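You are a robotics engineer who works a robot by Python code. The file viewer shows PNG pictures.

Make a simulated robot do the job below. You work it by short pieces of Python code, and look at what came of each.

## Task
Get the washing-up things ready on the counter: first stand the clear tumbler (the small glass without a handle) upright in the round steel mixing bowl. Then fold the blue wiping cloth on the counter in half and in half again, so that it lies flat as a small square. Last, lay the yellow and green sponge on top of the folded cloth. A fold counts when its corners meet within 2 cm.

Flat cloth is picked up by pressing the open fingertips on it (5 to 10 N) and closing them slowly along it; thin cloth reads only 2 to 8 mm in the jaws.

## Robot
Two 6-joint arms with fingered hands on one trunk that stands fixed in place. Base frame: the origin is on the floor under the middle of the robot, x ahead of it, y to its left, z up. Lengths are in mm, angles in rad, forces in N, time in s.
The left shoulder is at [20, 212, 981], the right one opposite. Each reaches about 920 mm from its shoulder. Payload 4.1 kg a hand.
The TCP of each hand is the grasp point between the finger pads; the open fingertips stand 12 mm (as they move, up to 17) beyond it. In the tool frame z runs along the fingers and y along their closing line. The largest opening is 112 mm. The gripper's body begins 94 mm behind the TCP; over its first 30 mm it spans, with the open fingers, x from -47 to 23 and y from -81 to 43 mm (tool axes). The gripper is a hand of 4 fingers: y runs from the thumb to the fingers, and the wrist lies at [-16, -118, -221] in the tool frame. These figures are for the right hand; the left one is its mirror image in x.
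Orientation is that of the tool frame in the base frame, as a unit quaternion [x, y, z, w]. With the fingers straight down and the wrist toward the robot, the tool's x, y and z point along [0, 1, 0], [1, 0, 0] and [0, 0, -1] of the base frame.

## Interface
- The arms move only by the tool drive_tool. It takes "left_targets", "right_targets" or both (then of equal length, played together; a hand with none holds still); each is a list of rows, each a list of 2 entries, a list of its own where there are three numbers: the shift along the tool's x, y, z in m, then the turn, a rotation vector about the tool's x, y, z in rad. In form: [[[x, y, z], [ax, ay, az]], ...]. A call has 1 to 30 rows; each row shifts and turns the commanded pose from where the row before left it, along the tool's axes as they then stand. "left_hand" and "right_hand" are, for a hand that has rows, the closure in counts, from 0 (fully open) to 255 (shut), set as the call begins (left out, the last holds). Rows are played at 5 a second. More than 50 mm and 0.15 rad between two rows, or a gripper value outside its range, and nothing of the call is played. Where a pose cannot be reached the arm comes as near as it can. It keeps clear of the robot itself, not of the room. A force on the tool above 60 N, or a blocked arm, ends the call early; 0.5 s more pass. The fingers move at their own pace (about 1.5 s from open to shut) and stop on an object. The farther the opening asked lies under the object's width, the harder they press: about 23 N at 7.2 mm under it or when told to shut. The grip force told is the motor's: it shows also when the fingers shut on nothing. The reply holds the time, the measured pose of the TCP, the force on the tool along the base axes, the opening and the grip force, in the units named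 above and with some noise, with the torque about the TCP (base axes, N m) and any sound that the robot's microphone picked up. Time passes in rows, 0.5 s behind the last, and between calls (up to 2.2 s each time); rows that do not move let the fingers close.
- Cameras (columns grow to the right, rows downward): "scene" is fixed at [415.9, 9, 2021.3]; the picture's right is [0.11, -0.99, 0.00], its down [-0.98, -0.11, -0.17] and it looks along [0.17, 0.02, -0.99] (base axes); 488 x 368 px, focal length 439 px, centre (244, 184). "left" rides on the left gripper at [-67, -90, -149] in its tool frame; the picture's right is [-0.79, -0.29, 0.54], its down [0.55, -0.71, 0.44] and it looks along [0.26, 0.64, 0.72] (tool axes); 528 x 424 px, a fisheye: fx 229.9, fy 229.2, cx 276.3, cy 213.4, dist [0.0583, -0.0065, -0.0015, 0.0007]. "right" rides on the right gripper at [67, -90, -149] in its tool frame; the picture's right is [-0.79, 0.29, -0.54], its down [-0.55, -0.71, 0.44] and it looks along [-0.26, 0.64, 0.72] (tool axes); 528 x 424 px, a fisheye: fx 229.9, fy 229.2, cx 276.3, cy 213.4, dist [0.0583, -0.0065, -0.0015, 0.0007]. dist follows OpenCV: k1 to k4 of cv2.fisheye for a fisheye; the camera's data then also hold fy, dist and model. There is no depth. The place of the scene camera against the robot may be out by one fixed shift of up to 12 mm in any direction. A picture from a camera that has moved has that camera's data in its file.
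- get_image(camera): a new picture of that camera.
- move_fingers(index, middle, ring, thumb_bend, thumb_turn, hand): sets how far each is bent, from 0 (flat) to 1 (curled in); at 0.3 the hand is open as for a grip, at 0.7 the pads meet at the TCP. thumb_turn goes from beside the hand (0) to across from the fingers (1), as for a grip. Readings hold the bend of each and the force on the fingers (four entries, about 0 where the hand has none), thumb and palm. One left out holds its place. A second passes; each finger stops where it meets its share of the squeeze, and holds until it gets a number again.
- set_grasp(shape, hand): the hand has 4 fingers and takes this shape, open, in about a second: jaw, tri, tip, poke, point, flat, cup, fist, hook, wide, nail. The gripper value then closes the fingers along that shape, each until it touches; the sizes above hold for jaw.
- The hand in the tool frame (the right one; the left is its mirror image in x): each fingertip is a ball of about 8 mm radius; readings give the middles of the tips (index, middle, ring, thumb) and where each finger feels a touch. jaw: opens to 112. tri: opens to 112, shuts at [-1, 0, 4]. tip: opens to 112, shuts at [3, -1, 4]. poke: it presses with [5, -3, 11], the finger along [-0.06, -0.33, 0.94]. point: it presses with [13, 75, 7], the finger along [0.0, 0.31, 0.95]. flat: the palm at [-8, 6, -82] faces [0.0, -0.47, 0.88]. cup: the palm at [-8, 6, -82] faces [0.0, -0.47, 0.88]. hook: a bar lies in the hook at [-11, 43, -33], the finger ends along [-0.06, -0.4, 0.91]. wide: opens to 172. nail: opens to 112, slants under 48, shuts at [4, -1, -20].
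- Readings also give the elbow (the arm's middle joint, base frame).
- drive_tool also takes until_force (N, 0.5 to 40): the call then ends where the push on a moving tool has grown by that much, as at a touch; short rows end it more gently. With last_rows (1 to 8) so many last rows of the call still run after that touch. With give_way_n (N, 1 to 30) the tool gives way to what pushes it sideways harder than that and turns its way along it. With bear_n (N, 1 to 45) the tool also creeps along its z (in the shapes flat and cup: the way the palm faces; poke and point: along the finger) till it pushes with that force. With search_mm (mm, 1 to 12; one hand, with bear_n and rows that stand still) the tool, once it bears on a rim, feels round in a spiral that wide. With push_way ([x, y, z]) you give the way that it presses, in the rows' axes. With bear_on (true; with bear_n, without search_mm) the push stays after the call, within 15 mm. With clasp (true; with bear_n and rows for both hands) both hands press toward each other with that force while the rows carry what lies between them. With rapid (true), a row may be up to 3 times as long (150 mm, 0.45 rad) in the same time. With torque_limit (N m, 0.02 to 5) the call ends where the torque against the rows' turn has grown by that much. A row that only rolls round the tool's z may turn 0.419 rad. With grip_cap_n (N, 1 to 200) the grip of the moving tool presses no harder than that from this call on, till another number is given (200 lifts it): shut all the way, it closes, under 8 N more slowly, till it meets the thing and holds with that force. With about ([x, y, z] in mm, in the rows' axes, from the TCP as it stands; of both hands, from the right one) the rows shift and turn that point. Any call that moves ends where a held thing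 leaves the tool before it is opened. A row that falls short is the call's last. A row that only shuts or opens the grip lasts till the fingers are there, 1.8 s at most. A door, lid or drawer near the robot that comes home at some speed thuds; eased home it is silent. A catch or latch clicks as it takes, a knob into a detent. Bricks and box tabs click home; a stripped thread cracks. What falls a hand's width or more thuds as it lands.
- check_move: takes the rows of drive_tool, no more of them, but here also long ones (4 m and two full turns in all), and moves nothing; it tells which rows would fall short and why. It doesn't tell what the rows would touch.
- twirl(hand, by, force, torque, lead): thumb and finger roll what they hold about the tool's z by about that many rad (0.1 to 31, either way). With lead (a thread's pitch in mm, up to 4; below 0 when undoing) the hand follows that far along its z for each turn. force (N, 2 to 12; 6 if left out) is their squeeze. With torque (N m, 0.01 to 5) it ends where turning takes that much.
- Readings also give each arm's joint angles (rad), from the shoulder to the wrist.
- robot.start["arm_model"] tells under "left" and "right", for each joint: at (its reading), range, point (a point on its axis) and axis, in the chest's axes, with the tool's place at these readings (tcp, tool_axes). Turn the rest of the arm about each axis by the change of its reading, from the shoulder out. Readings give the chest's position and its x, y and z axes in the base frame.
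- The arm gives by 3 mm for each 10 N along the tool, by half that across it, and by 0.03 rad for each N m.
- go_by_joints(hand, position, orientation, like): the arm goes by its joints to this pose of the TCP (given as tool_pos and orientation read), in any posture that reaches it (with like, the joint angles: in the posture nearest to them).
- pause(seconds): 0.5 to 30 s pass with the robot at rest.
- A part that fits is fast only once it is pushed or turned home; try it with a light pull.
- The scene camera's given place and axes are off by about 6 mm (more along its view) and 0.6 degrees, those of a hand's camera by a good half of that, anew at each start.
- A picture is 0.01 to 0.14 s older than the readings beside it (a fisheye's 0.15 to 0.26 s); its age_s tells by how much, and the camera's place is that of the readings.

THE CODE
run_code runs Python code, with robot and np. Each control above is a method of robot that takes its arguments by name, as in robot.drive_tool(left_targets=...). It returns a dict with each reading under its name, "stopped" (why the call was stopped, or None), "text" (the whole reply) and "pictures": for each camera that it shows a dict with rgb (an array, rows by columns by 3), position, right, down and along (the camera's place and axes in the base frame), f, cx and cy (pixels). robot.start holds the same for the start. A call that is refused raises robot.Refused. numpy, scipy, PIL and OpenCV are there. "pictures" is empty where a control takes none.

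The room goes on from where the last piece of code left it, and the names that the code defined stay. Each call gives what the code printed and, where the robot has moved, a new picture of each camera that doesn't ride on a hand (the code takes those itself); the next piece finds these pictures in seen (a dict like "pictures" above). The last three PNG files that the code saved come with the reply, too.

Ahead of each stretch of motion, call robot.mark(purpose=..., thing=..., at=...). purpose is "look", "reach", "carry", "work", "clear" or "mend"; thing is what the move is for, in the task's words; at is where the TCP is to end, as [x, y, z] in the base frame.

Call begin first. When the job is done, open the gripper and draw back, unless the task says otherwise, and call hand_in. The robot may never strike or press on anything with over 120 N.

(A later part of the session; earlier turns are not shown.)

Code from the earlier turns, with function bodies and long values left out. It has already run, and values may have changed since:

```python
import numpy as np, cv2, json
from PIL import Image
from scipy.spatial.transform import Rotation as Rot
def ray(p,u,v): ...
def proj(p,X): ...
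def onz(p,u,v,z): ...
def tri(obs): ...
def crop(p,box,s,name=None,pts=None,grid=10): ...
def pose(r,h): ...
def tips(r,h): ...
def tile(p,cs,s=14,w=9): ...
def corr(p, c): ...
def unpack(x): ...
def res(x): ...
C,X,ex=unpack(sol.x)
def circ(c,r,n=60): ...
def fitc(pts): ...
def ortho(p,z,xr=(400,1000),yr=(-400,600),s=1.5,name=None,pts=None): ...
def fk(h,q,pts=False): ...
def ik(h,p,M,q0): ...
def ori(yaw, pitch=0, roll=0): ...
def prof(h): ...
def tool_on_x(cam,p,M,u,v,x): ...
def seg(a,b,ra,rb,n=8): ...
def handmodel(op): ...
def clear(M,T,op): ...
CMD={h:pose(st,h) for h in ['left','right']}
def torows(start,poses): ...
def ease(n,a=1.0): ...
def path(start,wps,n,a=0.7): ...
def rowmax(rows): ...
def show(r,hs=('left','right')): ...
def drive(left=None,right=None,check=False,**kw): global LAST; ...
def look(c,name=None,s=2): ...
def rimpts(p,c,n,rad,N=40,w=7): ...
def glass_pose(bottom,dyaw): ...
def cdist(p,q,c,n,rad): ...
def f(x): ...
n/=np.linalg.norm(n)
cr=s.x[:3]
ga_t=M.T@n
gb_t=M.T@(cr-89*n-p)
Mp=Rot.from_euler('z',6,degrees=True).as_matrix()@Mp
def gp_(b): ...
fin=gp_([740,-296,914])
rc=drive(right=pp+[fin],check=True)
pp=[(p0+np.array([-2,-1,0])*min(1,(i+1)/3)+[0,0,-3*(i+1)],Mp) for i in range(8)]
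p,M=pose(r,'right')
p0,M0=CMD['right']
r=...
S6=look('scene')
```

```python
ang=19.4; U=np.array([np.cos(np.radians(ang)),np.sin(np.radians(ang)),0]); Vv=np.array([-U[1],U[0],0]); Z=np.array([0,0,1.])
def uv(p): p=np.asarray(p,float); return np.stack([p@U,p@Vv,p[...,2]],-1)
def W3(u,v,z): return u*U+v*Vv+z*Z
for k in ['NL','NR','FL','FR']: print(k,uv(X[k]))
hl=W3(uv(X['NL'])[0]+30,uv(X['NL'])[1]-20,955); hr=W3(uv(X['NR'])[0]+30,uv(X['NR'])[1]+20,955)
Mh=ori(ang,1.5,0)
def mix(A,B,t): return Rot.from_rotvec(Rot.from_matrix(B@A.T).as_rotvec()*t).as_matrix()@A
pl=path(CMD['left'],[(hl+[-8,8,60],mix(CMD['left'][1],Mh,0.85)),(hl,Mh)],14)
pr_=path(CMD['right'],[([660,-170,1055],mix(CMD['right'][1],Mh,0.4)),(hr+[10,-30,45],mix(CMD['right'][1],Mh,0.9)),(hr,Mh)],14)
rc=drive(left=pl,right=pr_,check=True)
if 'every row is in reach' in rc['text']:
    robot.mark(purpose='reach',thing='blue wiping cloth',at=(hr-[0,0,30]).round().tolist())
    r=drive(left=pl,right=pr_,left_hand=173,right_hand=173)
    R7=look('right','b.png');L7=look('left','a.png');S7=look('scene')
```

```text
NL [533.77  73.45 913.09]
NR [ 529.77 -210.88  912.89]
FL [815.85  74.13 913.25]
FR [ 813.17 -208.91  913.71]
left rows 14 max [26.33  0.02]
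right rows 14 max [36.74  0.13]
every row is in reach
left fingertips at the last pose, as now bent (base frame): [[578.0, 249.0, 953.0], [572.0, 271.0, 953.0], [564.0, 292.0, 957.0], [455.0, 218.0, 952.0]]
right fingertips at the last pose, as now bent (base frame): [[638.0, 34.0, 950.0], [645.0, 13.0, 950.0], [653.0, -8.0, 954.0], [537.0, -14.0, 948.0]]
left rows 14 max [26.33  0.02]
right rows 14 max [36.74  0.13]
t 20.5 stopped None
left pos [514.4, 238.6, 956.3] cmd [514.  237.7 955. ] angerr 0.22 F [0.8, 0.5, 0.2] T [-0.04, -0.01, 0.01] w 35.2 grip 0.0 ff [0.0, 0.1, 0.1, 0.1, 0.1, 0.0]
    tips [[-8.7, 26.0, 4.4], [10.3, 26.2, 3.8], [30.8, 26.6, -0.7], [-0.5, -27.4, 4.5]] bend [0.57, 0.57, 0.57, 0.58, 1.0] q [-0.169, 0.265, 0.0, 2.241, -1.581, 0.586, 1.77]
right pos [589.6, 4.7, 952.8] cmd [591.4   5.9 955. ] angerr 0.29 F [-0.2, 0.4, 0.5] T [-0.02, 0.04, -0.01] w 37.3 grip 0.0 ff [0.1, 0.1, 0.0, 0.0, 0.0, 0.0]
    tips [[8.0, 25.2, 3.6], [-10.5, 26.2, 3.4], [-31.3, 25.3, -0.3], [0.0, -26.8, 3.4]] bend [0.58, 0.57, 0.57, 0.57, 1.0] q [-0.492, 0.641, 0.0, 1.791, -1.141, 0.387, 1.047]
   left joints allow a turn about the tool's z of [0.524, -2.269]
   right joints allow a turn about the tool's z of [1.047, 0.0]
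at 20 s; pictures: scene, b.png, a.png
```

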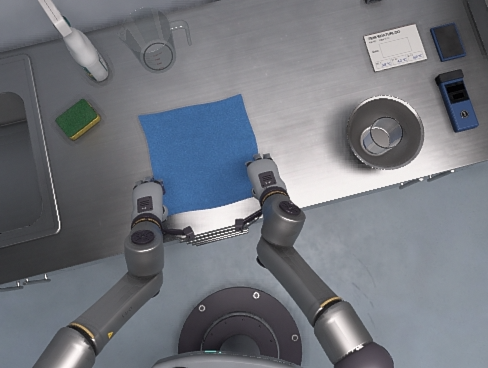

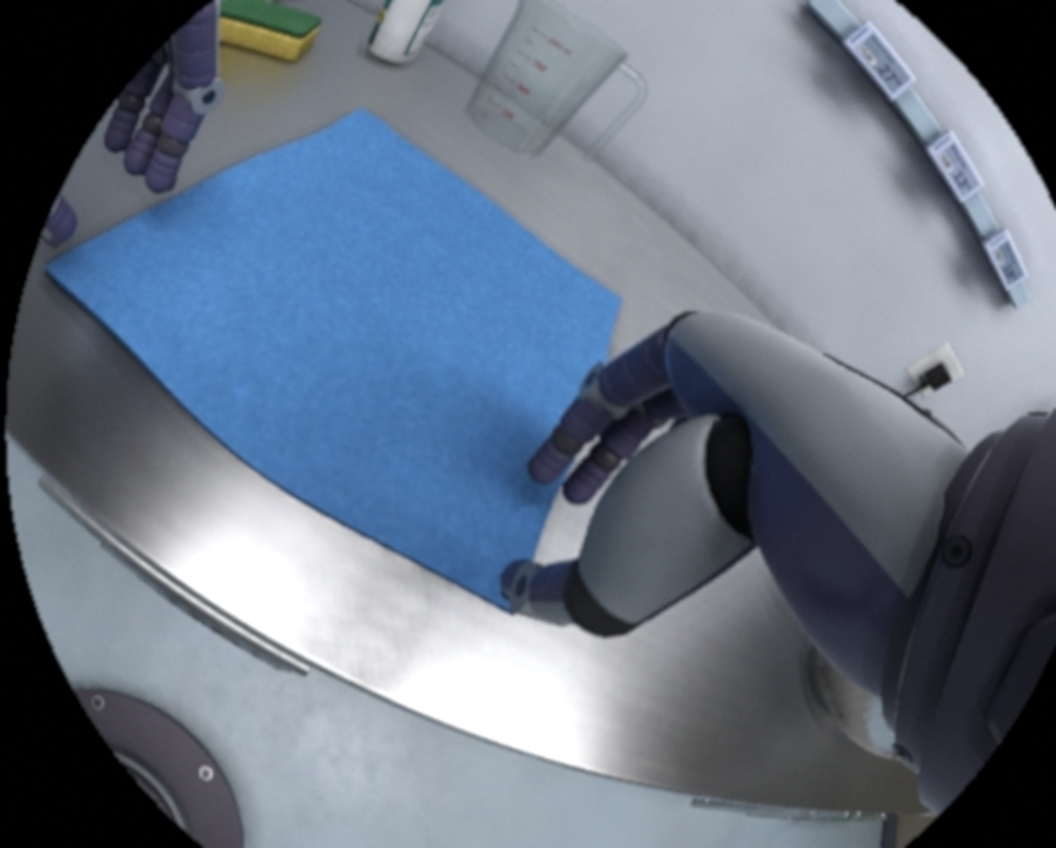

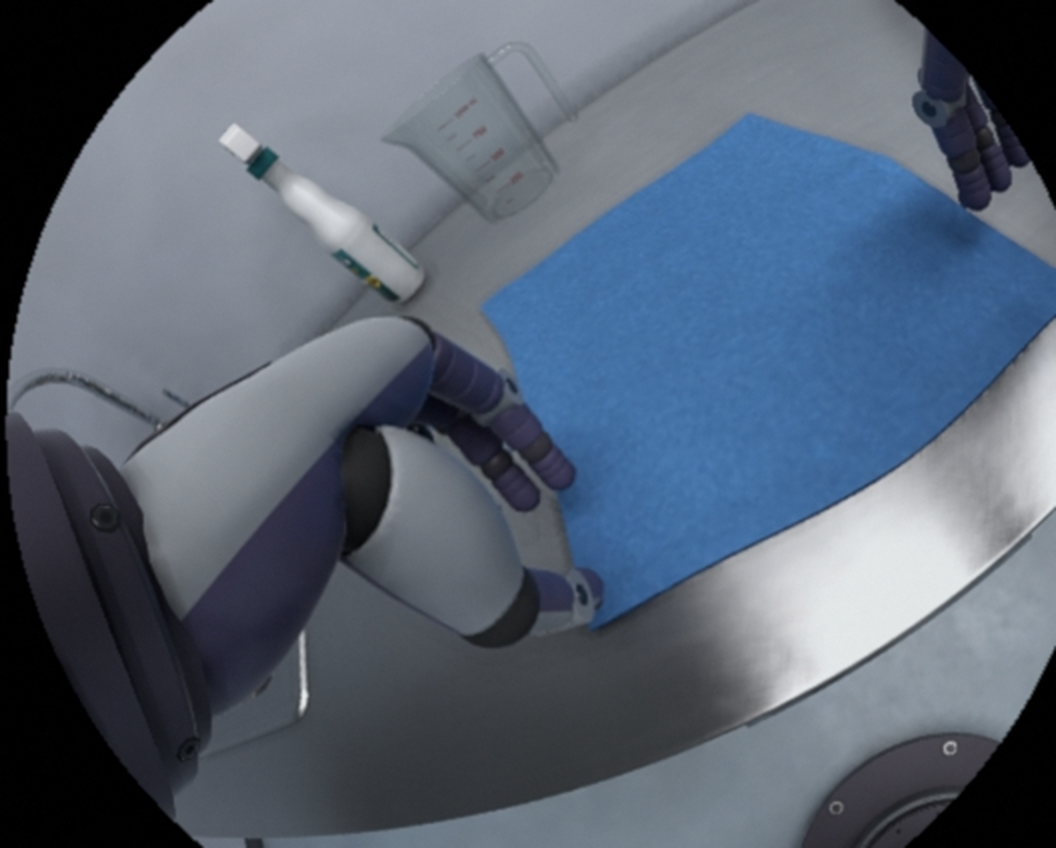

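```python
def orthouv(p,z,ur=(480,860),vr=(-260,120),s=2.0,name=None,pts=None,step=20):
    us=np.arange(ur[1],ur[0],-1/s); vs=np.arange(vr[1],vr[0],-1/s)
    A,Bv=np.meshgrid(us,vs,indexing='ij'); G=A[...,None]*U+Bv[...,None]*Vv+z*Z
    q=proj(p,G).astype(np.float32)-0.5
    a=cv2.remap(p['rgb'],q[...,0],q[...,1],cv2.INTER_CUBIC)
    if step:
        for u in range((ur[0]//step+1)*step,ur[1],step):
            for v in range((vr[0]//step+1)*step,vr[1],step):
                cv2.circle(a,(int((vr[1]-v)*s),int((ur[1]-u)*s)),1,(255,255,0),-1)
            cv2.putText(a,str(u),(2,int((ur[1]-u)*s)+4),0,0.4,(255,255,0),1)
        for v in range((vr[0]//step+1)*step,vr[1],step): cv2.putText(a,str(v),(int((vr[1]-v)*s)-14,12),0,0.38,(255,255,0),1)
    if pts is not None:
        for q in np.atleast_2d(uv(pts)): cv2.circle(a,(int((vr[1]-q[1])*s),int((ur[1]-q[0])*s)),3,(255,0,0),-1)
    if name: Image.fromarray(a).save(name)
    return a
def save(name,*ims,ax=1): Image.fromarray(np.concatenate(ims,ax)).save(name)
tt=np.vstack([tips(r,'left'),tips(r,'right')])
save('a.png',orthouv(L7,913,pts=tt,s=2.2),orthouv(R7,913,pts=tt,s=2.2))
save('b.png',orthouv(L7,913,ur=(500,640),vr=(-40,100),pts=tt,s=6,step=10),orthouv(R7,913,ur=(500,640),vr=(-240,-100),pts=tt,s=6,step=10))
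print(tri([(L7,749/2,112/2),(R7,622/2,298/2)]),tri([(L7,482/2,306/2),(R7,363/2,108/2)]),tri([(L7,591/2,632/2),(R7,45/2,270/2)]))
```

```text
(array([831.11,  74.74, 916.65]), [array([-0.1, -0.1]), array([-0.1,  0.1])]) (array([743.88, 339.2 , 913.85]), [array([-0.7, -1.1]), array([-0.9,  1. ])]) (array([479.28, 245.47, 914.25]), [array([-0.5, -1.4]), array([-1.1,  1. ])])
at 20 s; pictures: a.png, b.png
```

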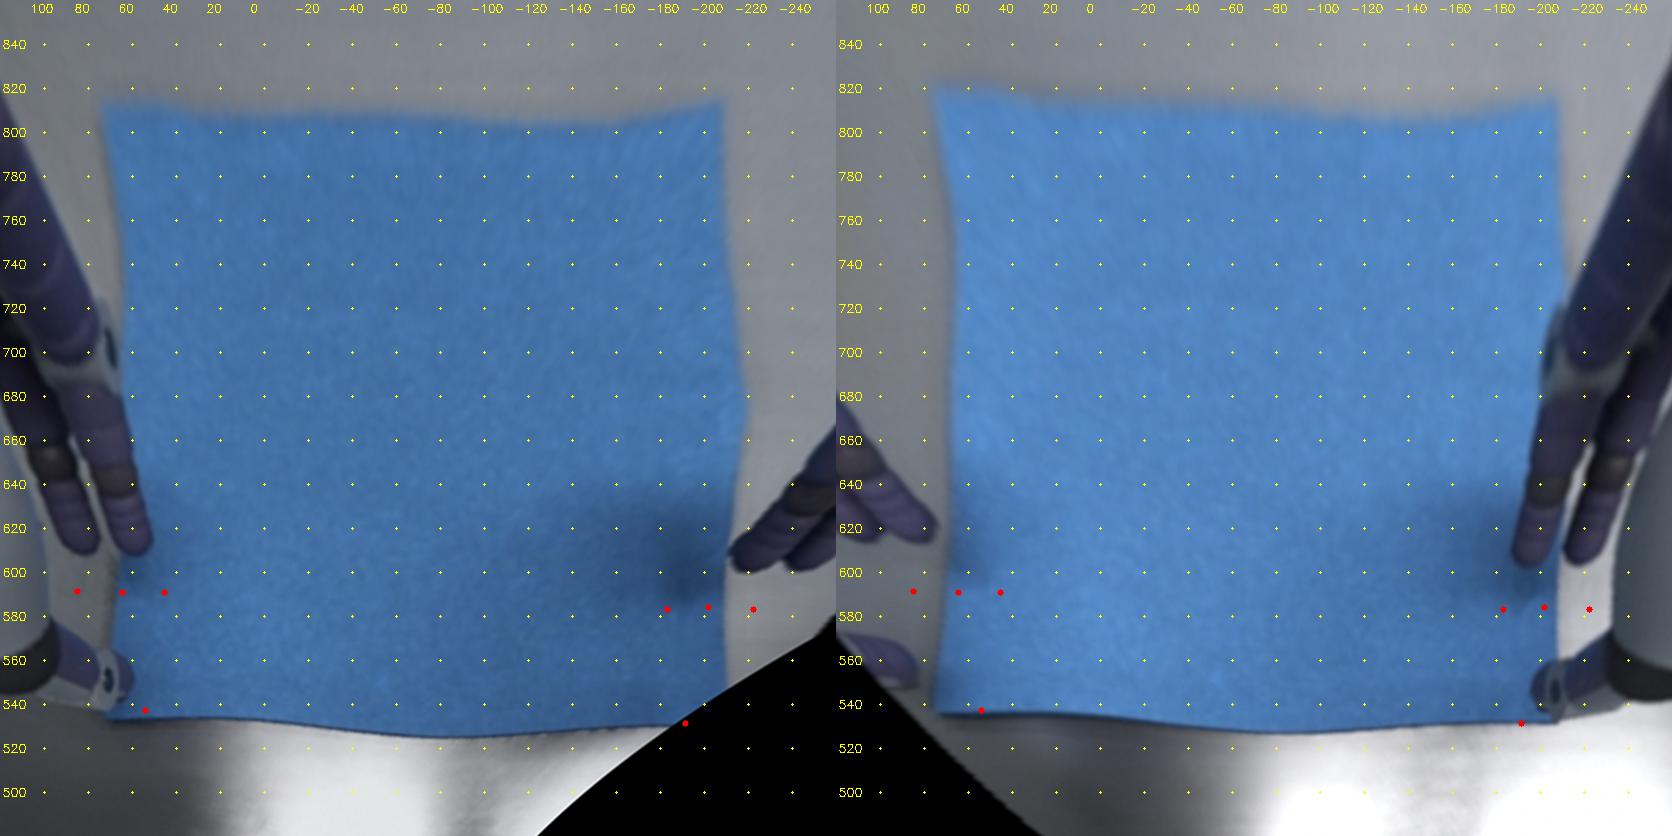

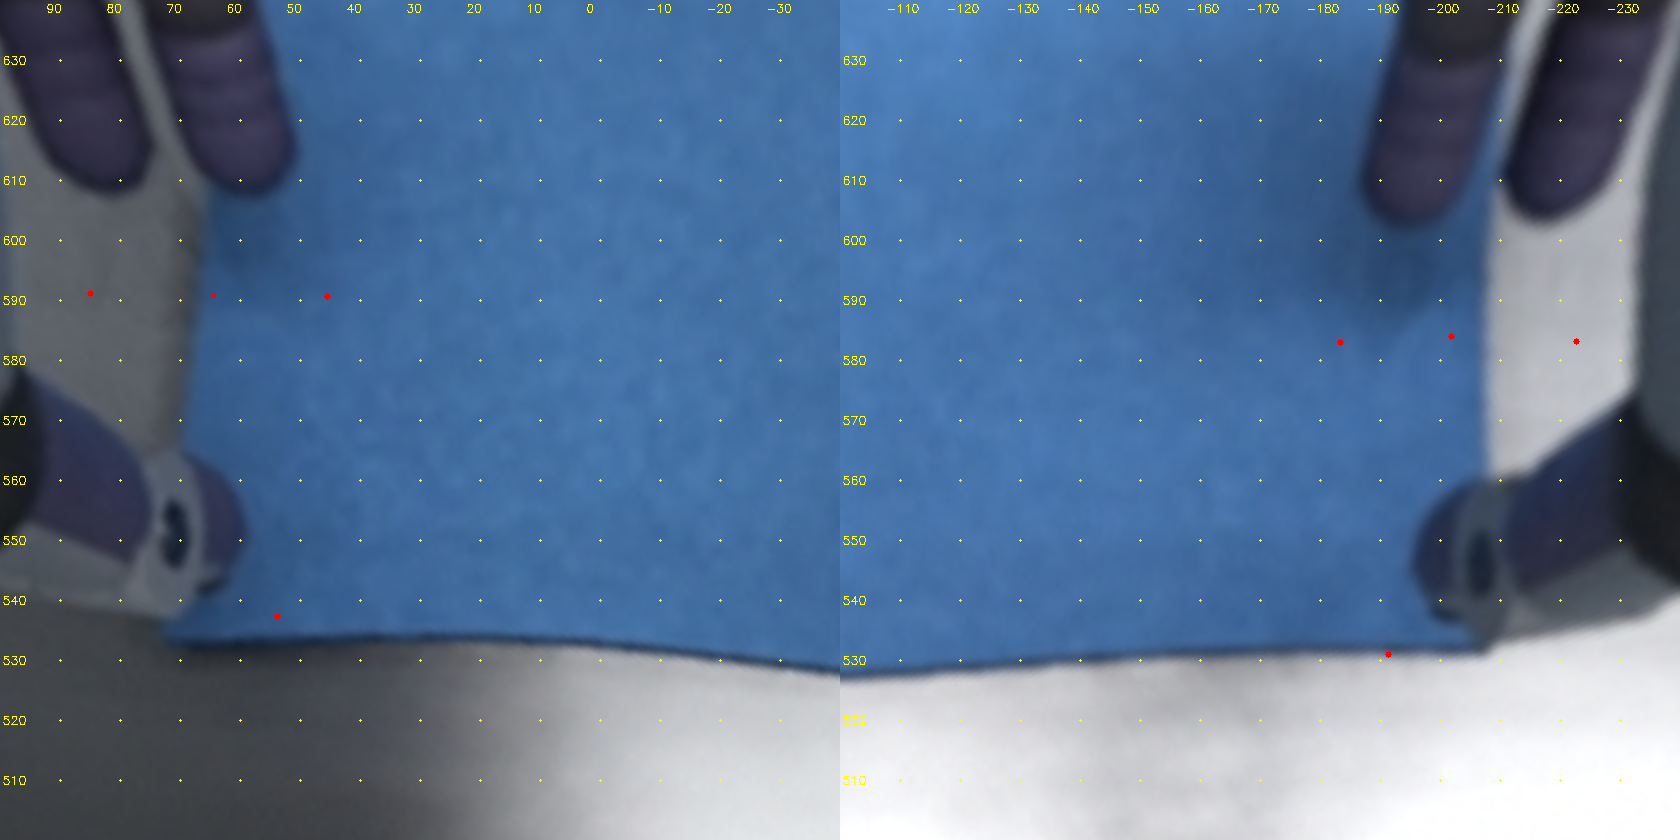

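```python
CMD['right']=(CMD['right'][0]+[-1.4,-0.9,-2.2],CMD['right'][1])
Mh=ori(ang,0.3,0)
tl_=W3(565.5,47.5,928.5); tr_=W3(562.3,-190.5,928.5)
print(uv(CMD['left'][0]),uv(CMD['right'][0]))
r=drive(left=path(CMD['left'],[(tl_,Mh)],4,a=0.8),right=path(CMD['right'],[(tr_,Mh)],4,a=0.8))
r=drive(left=[CMD['left']]*5,right=[CMD['right']]*5,bear_n=6)
print(r['text'][:200])
R8=look('right','b.png');L8=look('left','a.png')
```

```text
[563.77  53.45 955.  ] [ 558.15 -191.26  952.8 ]
left rows 4 max [9.06 0.01]
right rows 4 max [8.21 0.01]
t 21.8 stopped None
left pos [519.0, 232.7, 928.5] cmd [517.6 232.6 928.5] angerr 0.16 F [1.0, 0.0, -1.2] T [0.0, -0.01, 0.0] w 35.2 grip 0.1 ff [0.0, 0.1, 0.0, 0.0, 0.0, 0.1]
    tips [[-8.7, 26.0, 4.4], [10.3, 26.2, 3.8], [30.8, 26.6, -0.7], [-0.5, -27.4, 4.5]] bend [0.57, 0.57, 0.57, 0.58, 1.0] q [-0.138, 0.321, 0.0, 2.253, -1.682, 0.569, 1.876]
right pos [592.4, 6.2, 929.5] cmd [593.7   7.1 928.5] angerr 0.22 F [-0.1, -0.2, -1.1] T [-0.02, -0.03, -0.01] w 37.3 grip 0.0 ff [0.0, 0.0, 0.1, 0.0, 0.0, 0.0]
    tips [[8.0, 25.2, 3.6], [-10.5, 26.2, 3.4], [-31.3, 25.3, -0.3], [0.0, -26.8, 3.4]] bend [0.58, 0.57, 0.57, 0.57, 1.0] q [-0.469, 0.682, 0.0, 1.792, -1.19, 0.365, 1.094]
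   left joints allow a turn about the tool's z of [0.524, -2.269]
   right joints allow a turn about the tool's z of [1.047, 0.0]
left rows 5 max [0. 0.]
right rows 5 max [0. 0.]
t 23.1 stopped None
left pos [519.3, 233.1, 925.6] cmd [517.6 232.6 928.5] angerr 0.3 F [-0.1, -1.7, 7.0] T [0.03, 0.0, 0.0] w 35.2 grip 0.0 ff [0.0, 0.0, 0.0, 0.0, 0.1, 0.0]
    tips [[-7.6, 24.6, 3.7], [11.5, 25.0, 4.6], [30.8, 26.6, -0.7], [0.3, -26.9, 3.0]] bend [0.57, 0.58, 0.57, 0.58, 1.0] q [-0.129, 0.326, 0.0, 2.26, -1.714, 0.567, 1.904]
right pos [593.5, 6.9, 925.8] cmd [593.7   7.1 928.5] angerr 0.36 F [-0.7, -0.9, 5.7] T [0.01, -0.07, 0.02] w 35.6 grip 0.0 ff [0.0, 0.1, 0.1, 0.1, 0.1, 0.0]
    tips [[8.5, 24.8, 5.0], [-11.6, 25.9, 4.9], [-31.3, 25.3, -0.3], [0.0, -26.8, 3.4]] bend [0.57, 0.57, 0.57, 0.57, 1.0] q [-0.463, 0.686, 0.0, 1.806, -1.241, 0.353, 1.14]
   left_mean force [-0.15, -0.01, 3.9]
   right_mean force [-0.07, -0.21, 3.68]
   left joints allow a turn about the tool's z of [0.524, -2.269]
   right joints allow a turn about the tool's z of [1.047, 0.0]
t: 23.1
left_tool_pos: [519.3, 233.1, 925.6]
left_orientation: [0.578, 0.816, 0.003, 0.004]
left_wrist_force: [-0.1, -1.7, 7.0]
left_mean force: [-0.15, -0.01, 3.9]
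left_ft_torque: [0.03, 0.0, 0.0]
le
at 23 s; pictures: scene, b.png, a.png
```

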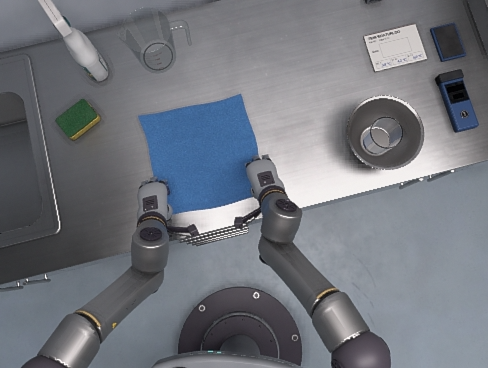

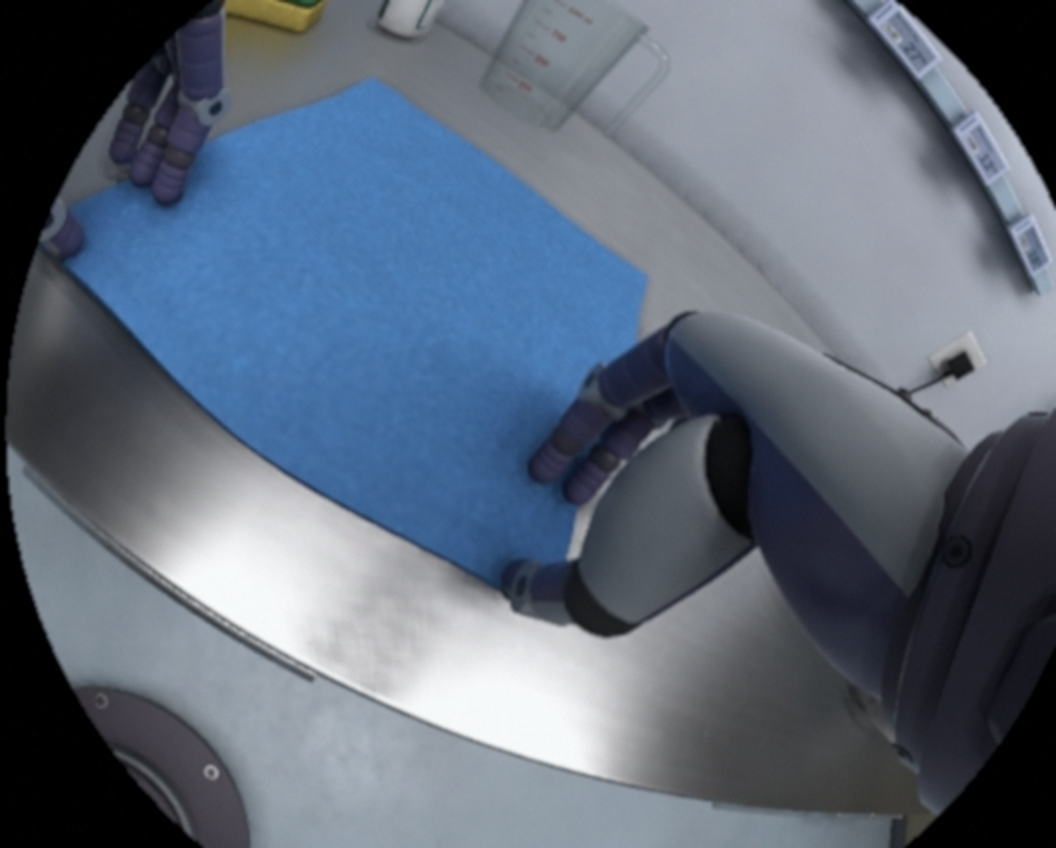

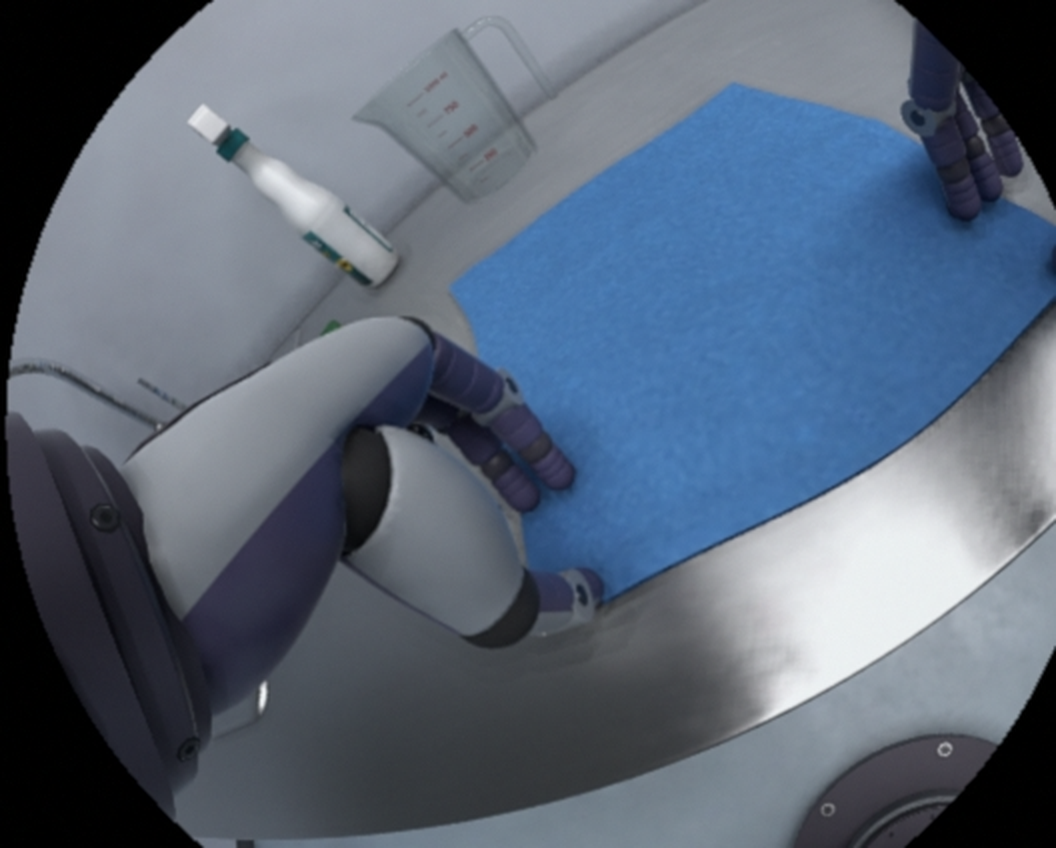

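```python
robot.mark(purpose='work',thing='blue wiping cloth',at=[593,7,926])
r=drive(left=[CMD['left']]*10,right=[CMD['right']]*10,bear_n=6,left_hand=255,right_hand=255,grip_cap_n=7)
R9=look('right','b.png');L9=look('left','a.png')
save('c.png',crop(L9,(230,200,350,330),7),crop(R9,(200,200,320,330),7))
```

```text
left rows 10 max [0. 0.]
right rows 10 max [0. 0.]
t 25.4 stopped None
left pos [518.8, 233.6, 927.3] cmd [517.6 232.6 928.5] angerr 0.3 F [0.5, -0.7, 6.6] T [-0.03, 0.02, 0.0] w 0.0 grip 6.6 ff [0.0, 0.0, 0.0, 0.1, 0.0, 0.0]
    tips [[-6.1, 6.2, 6.5], [10.4, 4.2, 4.8], [28.2, 0.2, 1.4], [-0.9, -9.5, 3.7]] bend [0.68, 0.71, 0.72, 0.7, 1.0] q [-0.133, 0.325, 0.0, 2.26, -1.707, 0.567, 1.899]
right pos [592.9, 8.0, 926.1] cmd [593.7   7.1 928.5] angerr 0.45 F [-1.9, -0.6, 6.2] T [-0.04, 0.08, -0.02] w 0.0 grip 6.9 ff [0.0, 0.0, 0.0, 0.0, 0.0, 0.0]
    tips [[5.5, 4.4, 4.9], [-11.3, 4.3, 4.6], [-28.2, -0.2, 0.3], [0.0, -13.2, 4.1]] bend [0.69, 0.71, 0.72, 0.69, 1.0] q [-0.464, 0.688, 0.0, 1.799, -1.225, 0.354, 1.127]
   left_mean force [0.6, -0.48, 6.79]
   right_mean force [-0.26, 0.77, 6.35]
   left joints allow a turn about the tool's z of [0.524, -2.269]
   right joints allow a turn about the tool's z of [1.047, 0.0]
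at 26 s; pictures: scene, b.png, a.png, c.png
```

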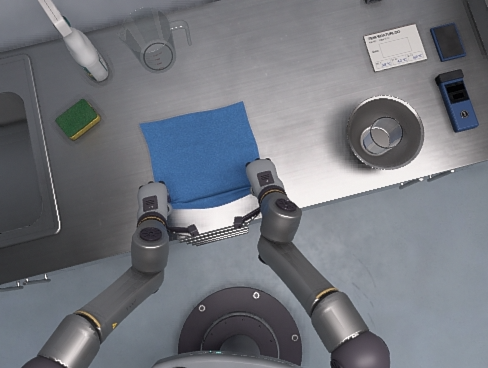

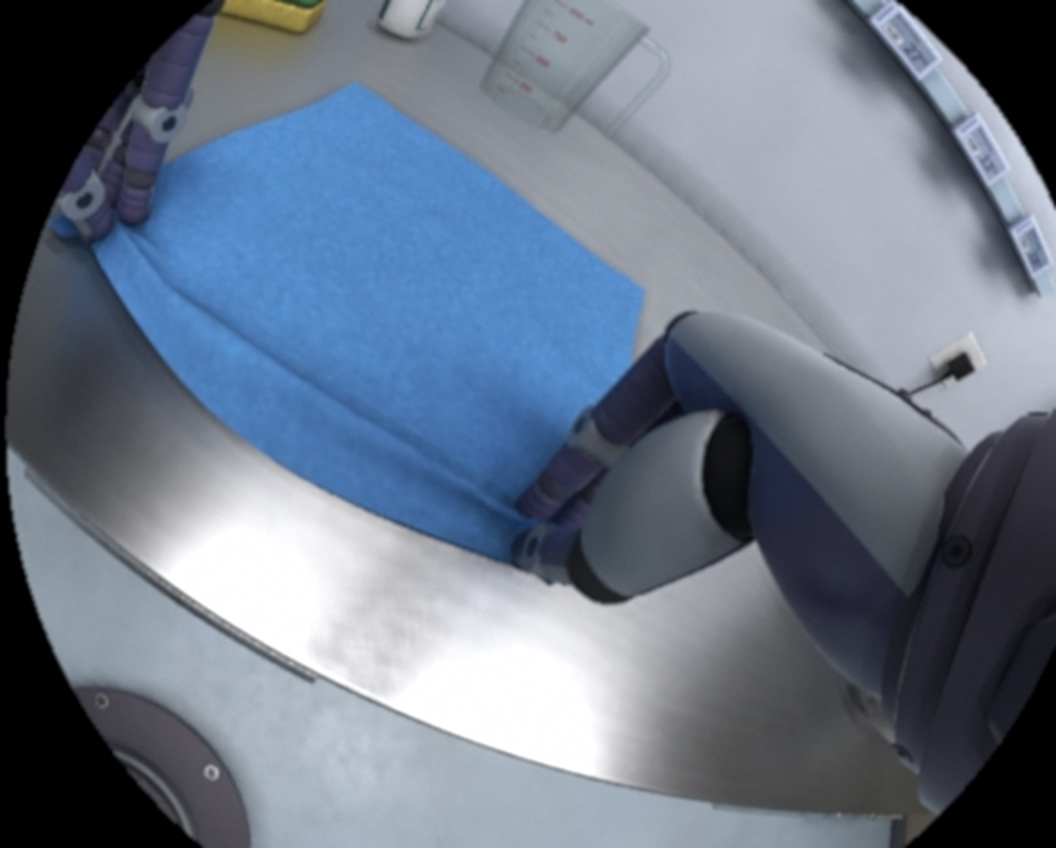

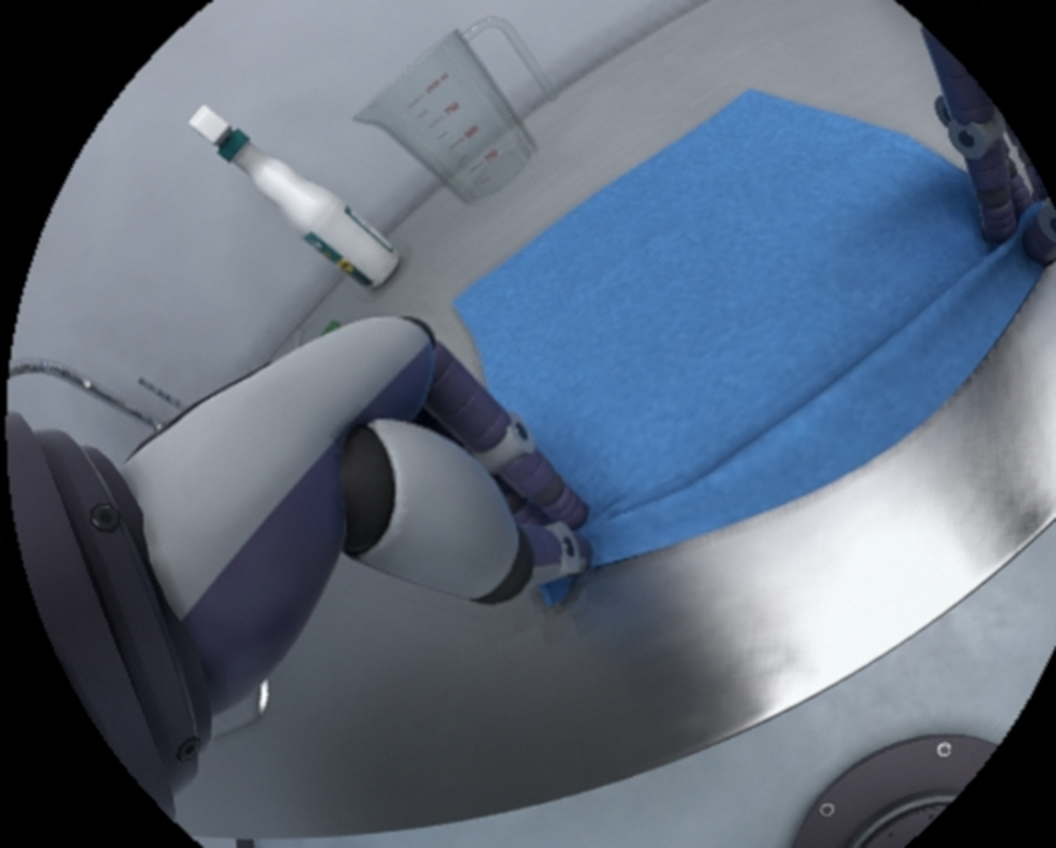

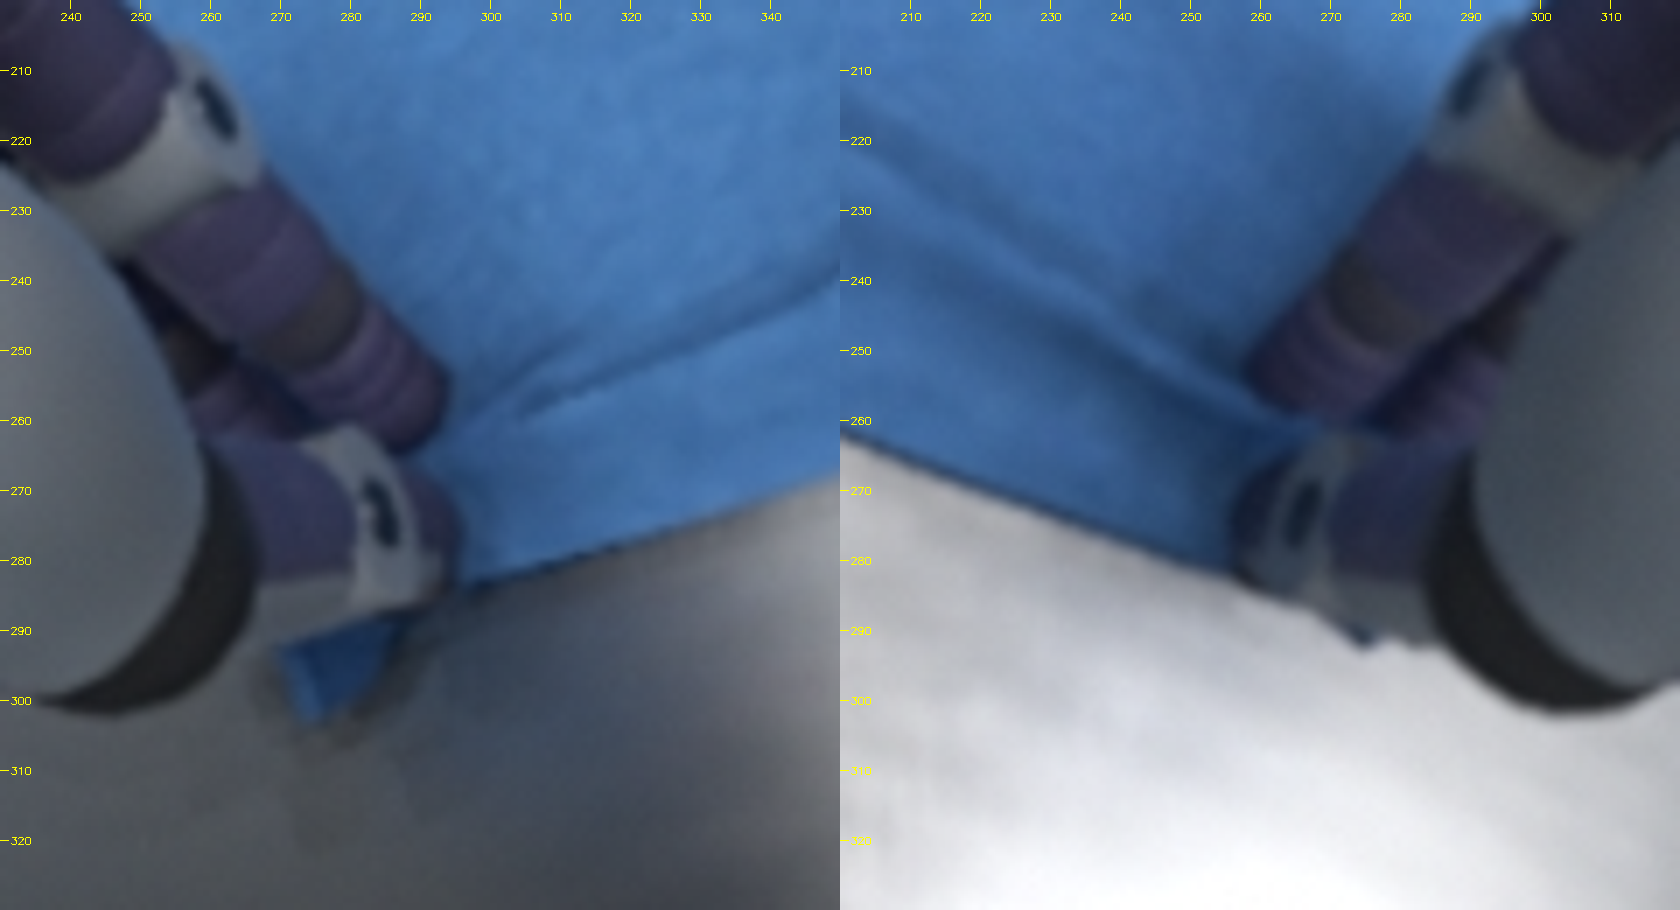

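```python
for h in ['left','right']: CMD[h]=(np.array([*CMD[h][0][:2],r[h+'_tool_pos'][2]-1.5]),CMD[h][1])
def both(dl,dr=None,n=5,a=0.7,Ml=None,Mr=None):
    dr=dl if dr is None else dr
    return dict(left=path(CMD['left'],[(CMD['left'][0]+d,CMD['left'][1] if Ml is None else Ml) for d in dl],n,a),right=path(CMD['right'],[(CMD['right'][0]+d,CMD['right'][1] if Mr is None else Mr) for d in dr],n,a))
robot.mark(purpose='work',thing='blue wiping cloth',at=(CMD['right'][0]+W3(-120,0,55)).round().tolist())
r=drive(**both([W3(-1,0,12),W3(-12,0,42)],n=6,a=0.8),grip_cap_n=15)
R10=look('right','b.png');L10=look('left','a.png')
save('c.png',crop(L10,(230,200,350,330),7),crop(R10,(200,200,320,330),7))
```

```text
left rows 6 max [10.29  0.  ]
right rows 6 max [10.29  0.  ]
t 27.5 stopped None
left pos [507.0, 230.5, 967.7] cmd [506.3 228.7 967.8] angerr 0.2 F [-0.6, -0.5, 0.1] T [0.02, 0.0, 0.01] w 0.0 grip 15.4 ff [0.0, 0.1, 0.0, 0.1, 0.0, 0.0]
    tips [[-5.5, 5.2, 4.7], [11.5, 2.8, 4.4], [28.2, 4.4, 1.2], [-0.2, -4.0, 3.2]] bend [0.7, 0.72, 0.71, 0.7, 1.0] q [-0.218, 0.248, 0.0, 2.231, -1.473, 0.616, 1.703]
right pos [581.8, 2.5, 965.2] cmd [582.3   3.1 966.6] angerr 0.37 F [-0.4, 0.4, -1.1] T [0.0, -0.02, -0.01] w 0.0 grip 15.0 ff [0.1, 0.0, 0.0, 0.1, 0.0, 0.0]
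    tips [[5.5, 4.4, 4.9], [-10.8, 5.3, 4.8], [-28.2, -0.2, 0.3], [-0.2, -12.0, 3.8]] bend [0.69, 0.71, 0.72, 0.69, 1.0] q [-0.517, 0.623, 0.0, 1.761, -0.995, 0.433, 0.922]
   left joints allow a turn about the tool's z of [0.349, -2.269]
   right joints allow a turn about the tool's z of [1.047, 0.0]
at 29 s; pictures: scene, b.png, a.png, c.png
```

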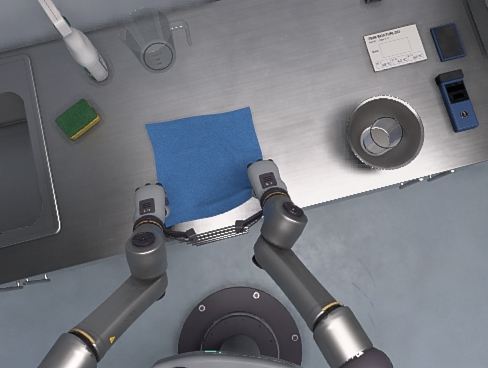

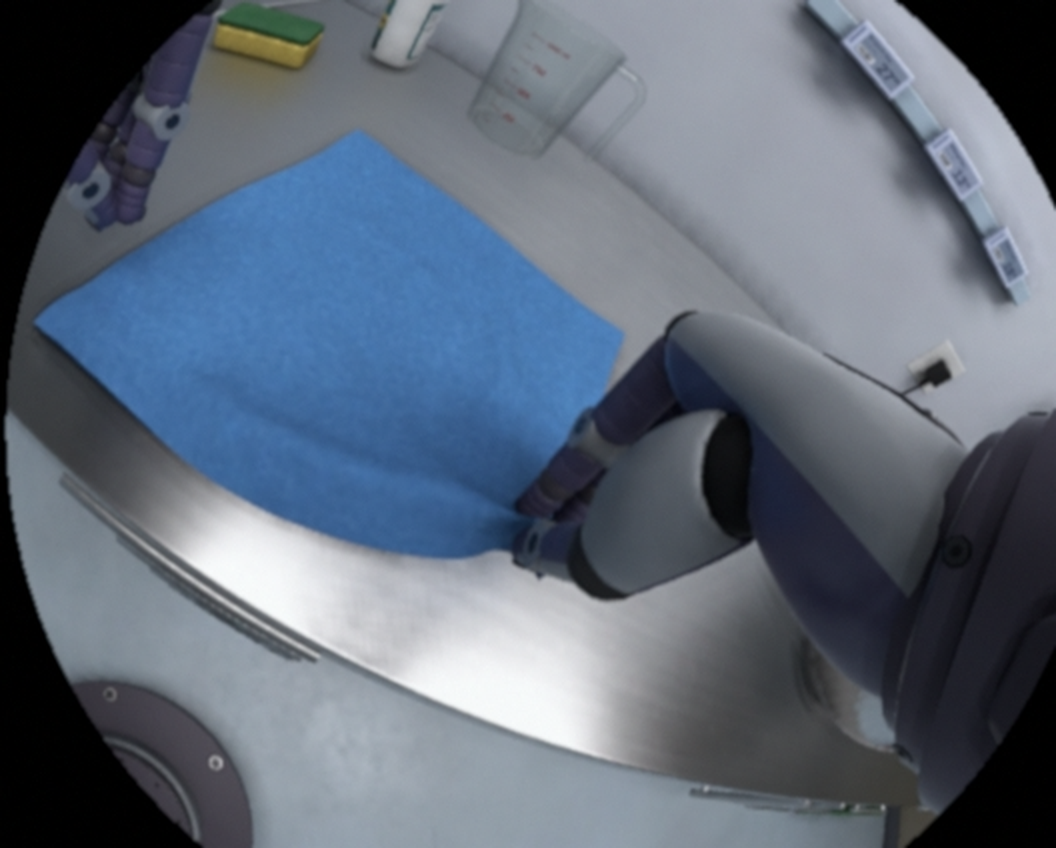

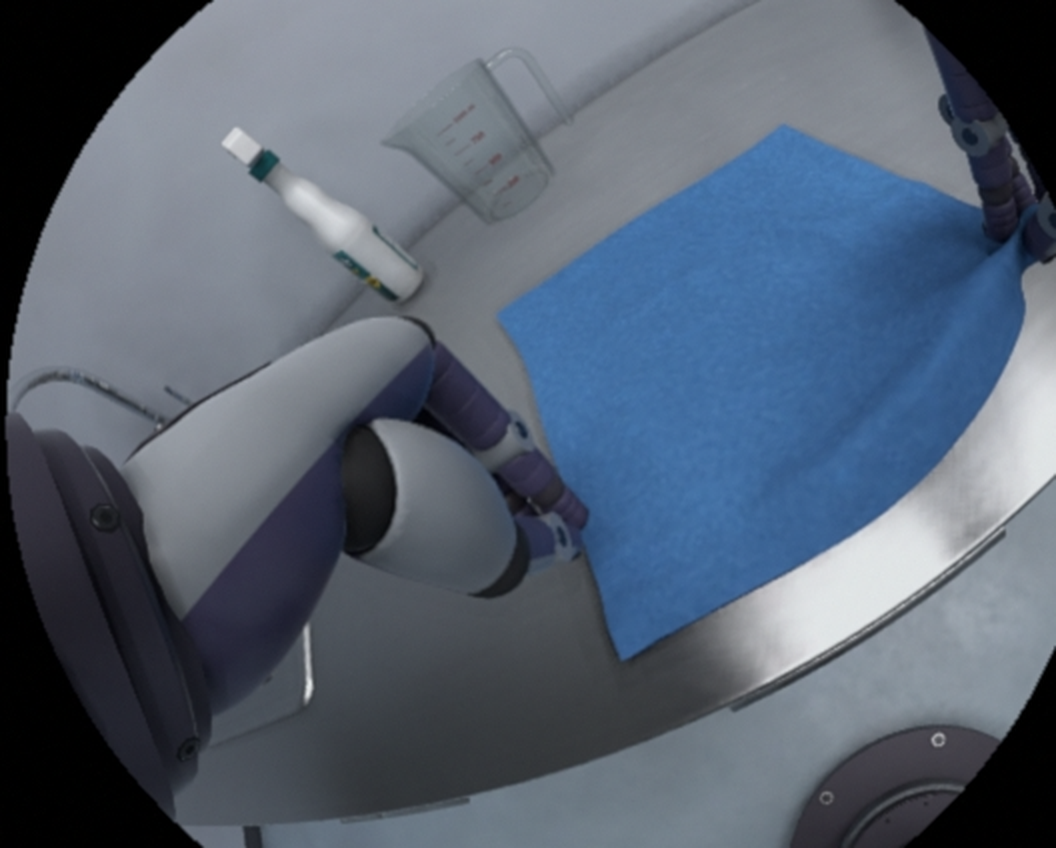

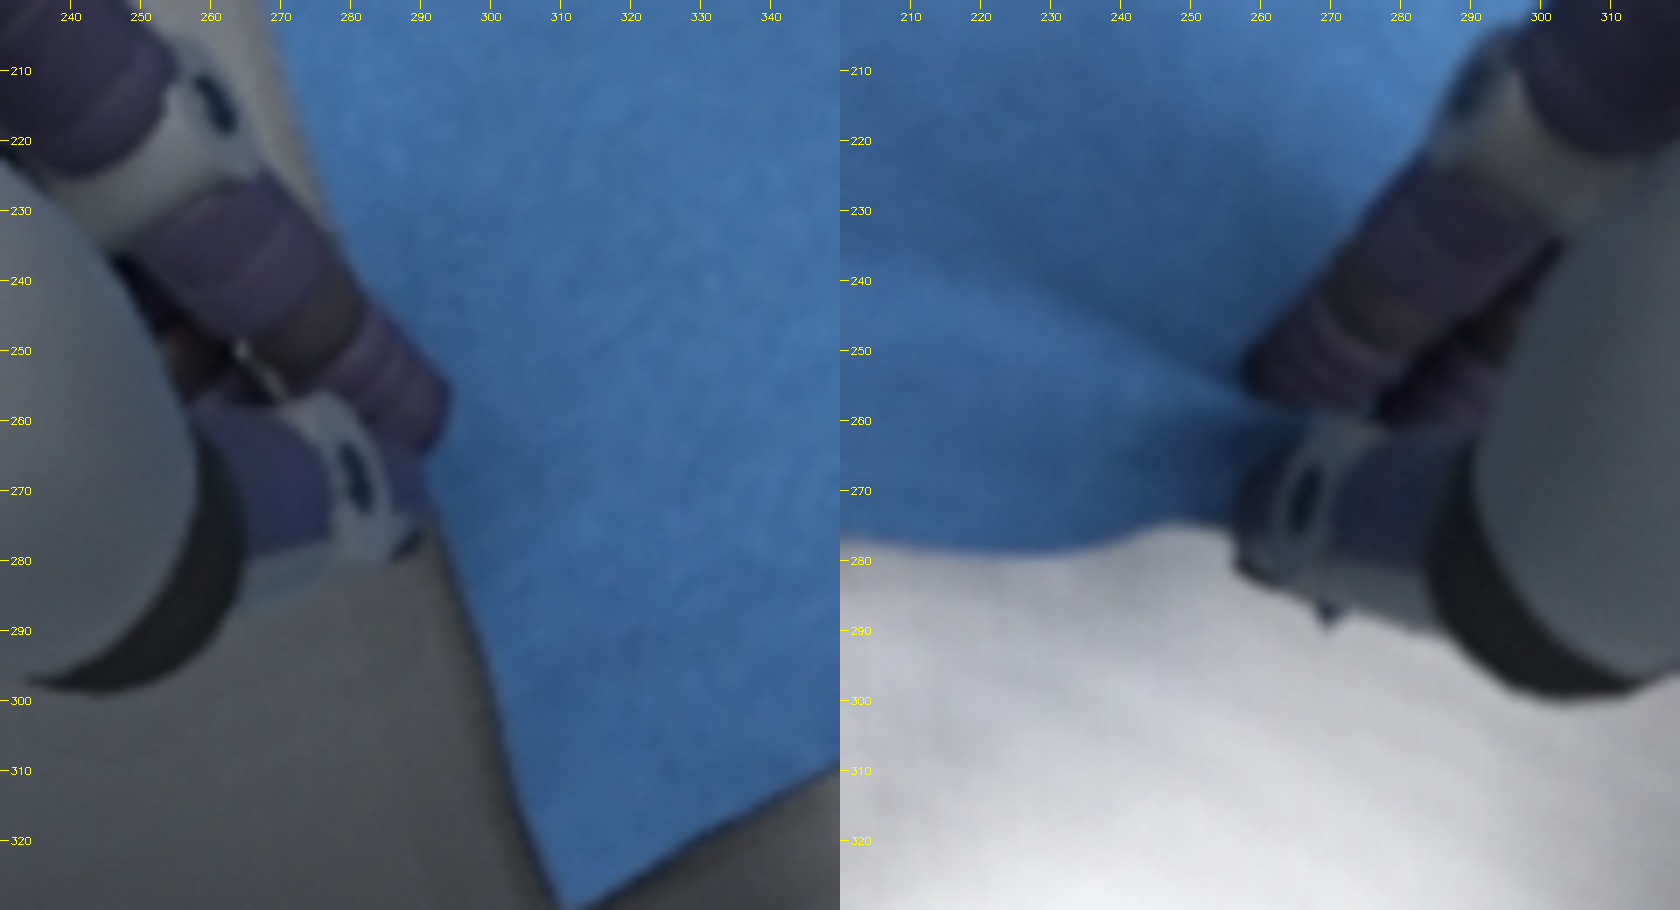

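```python
S10=look('scene')
tt=np.vstack([tips(r,'left'),tips(r,'right')])
save('a.png',orthouv(L10,913,ur=(460,840),pts=tt,s=2.2),orthouv(S10,913,ur=(460,840),pts=tt,s=2.2))
save('b.png',orthouv(L10,913,ur=(480,620),vr=(-40,100),pts=tt,s=6,step=10),orthouv(R10,913,ur=(480,620),vr=(-40,100),pts=tt,s=6,step=10))
print(uv(CMD['left'][0]),uv(tt))
```

```text
[553.5  47.5 967.8] [[ 560.01   43.5   963.05]
 [ 557.62   60.5   963.31]
 [ 559.2    77.2   966.5 ]
 [ 550.8    48.8   964.47]
 [ 554.01 -185.36  960.35]
 [ 554.99 -201.65  960.41]
 [ 549.55 -219.09  964.81]
 [ 537.63 -191.14  961.31]]
at 31 s; pictures: a.png, b.png
```

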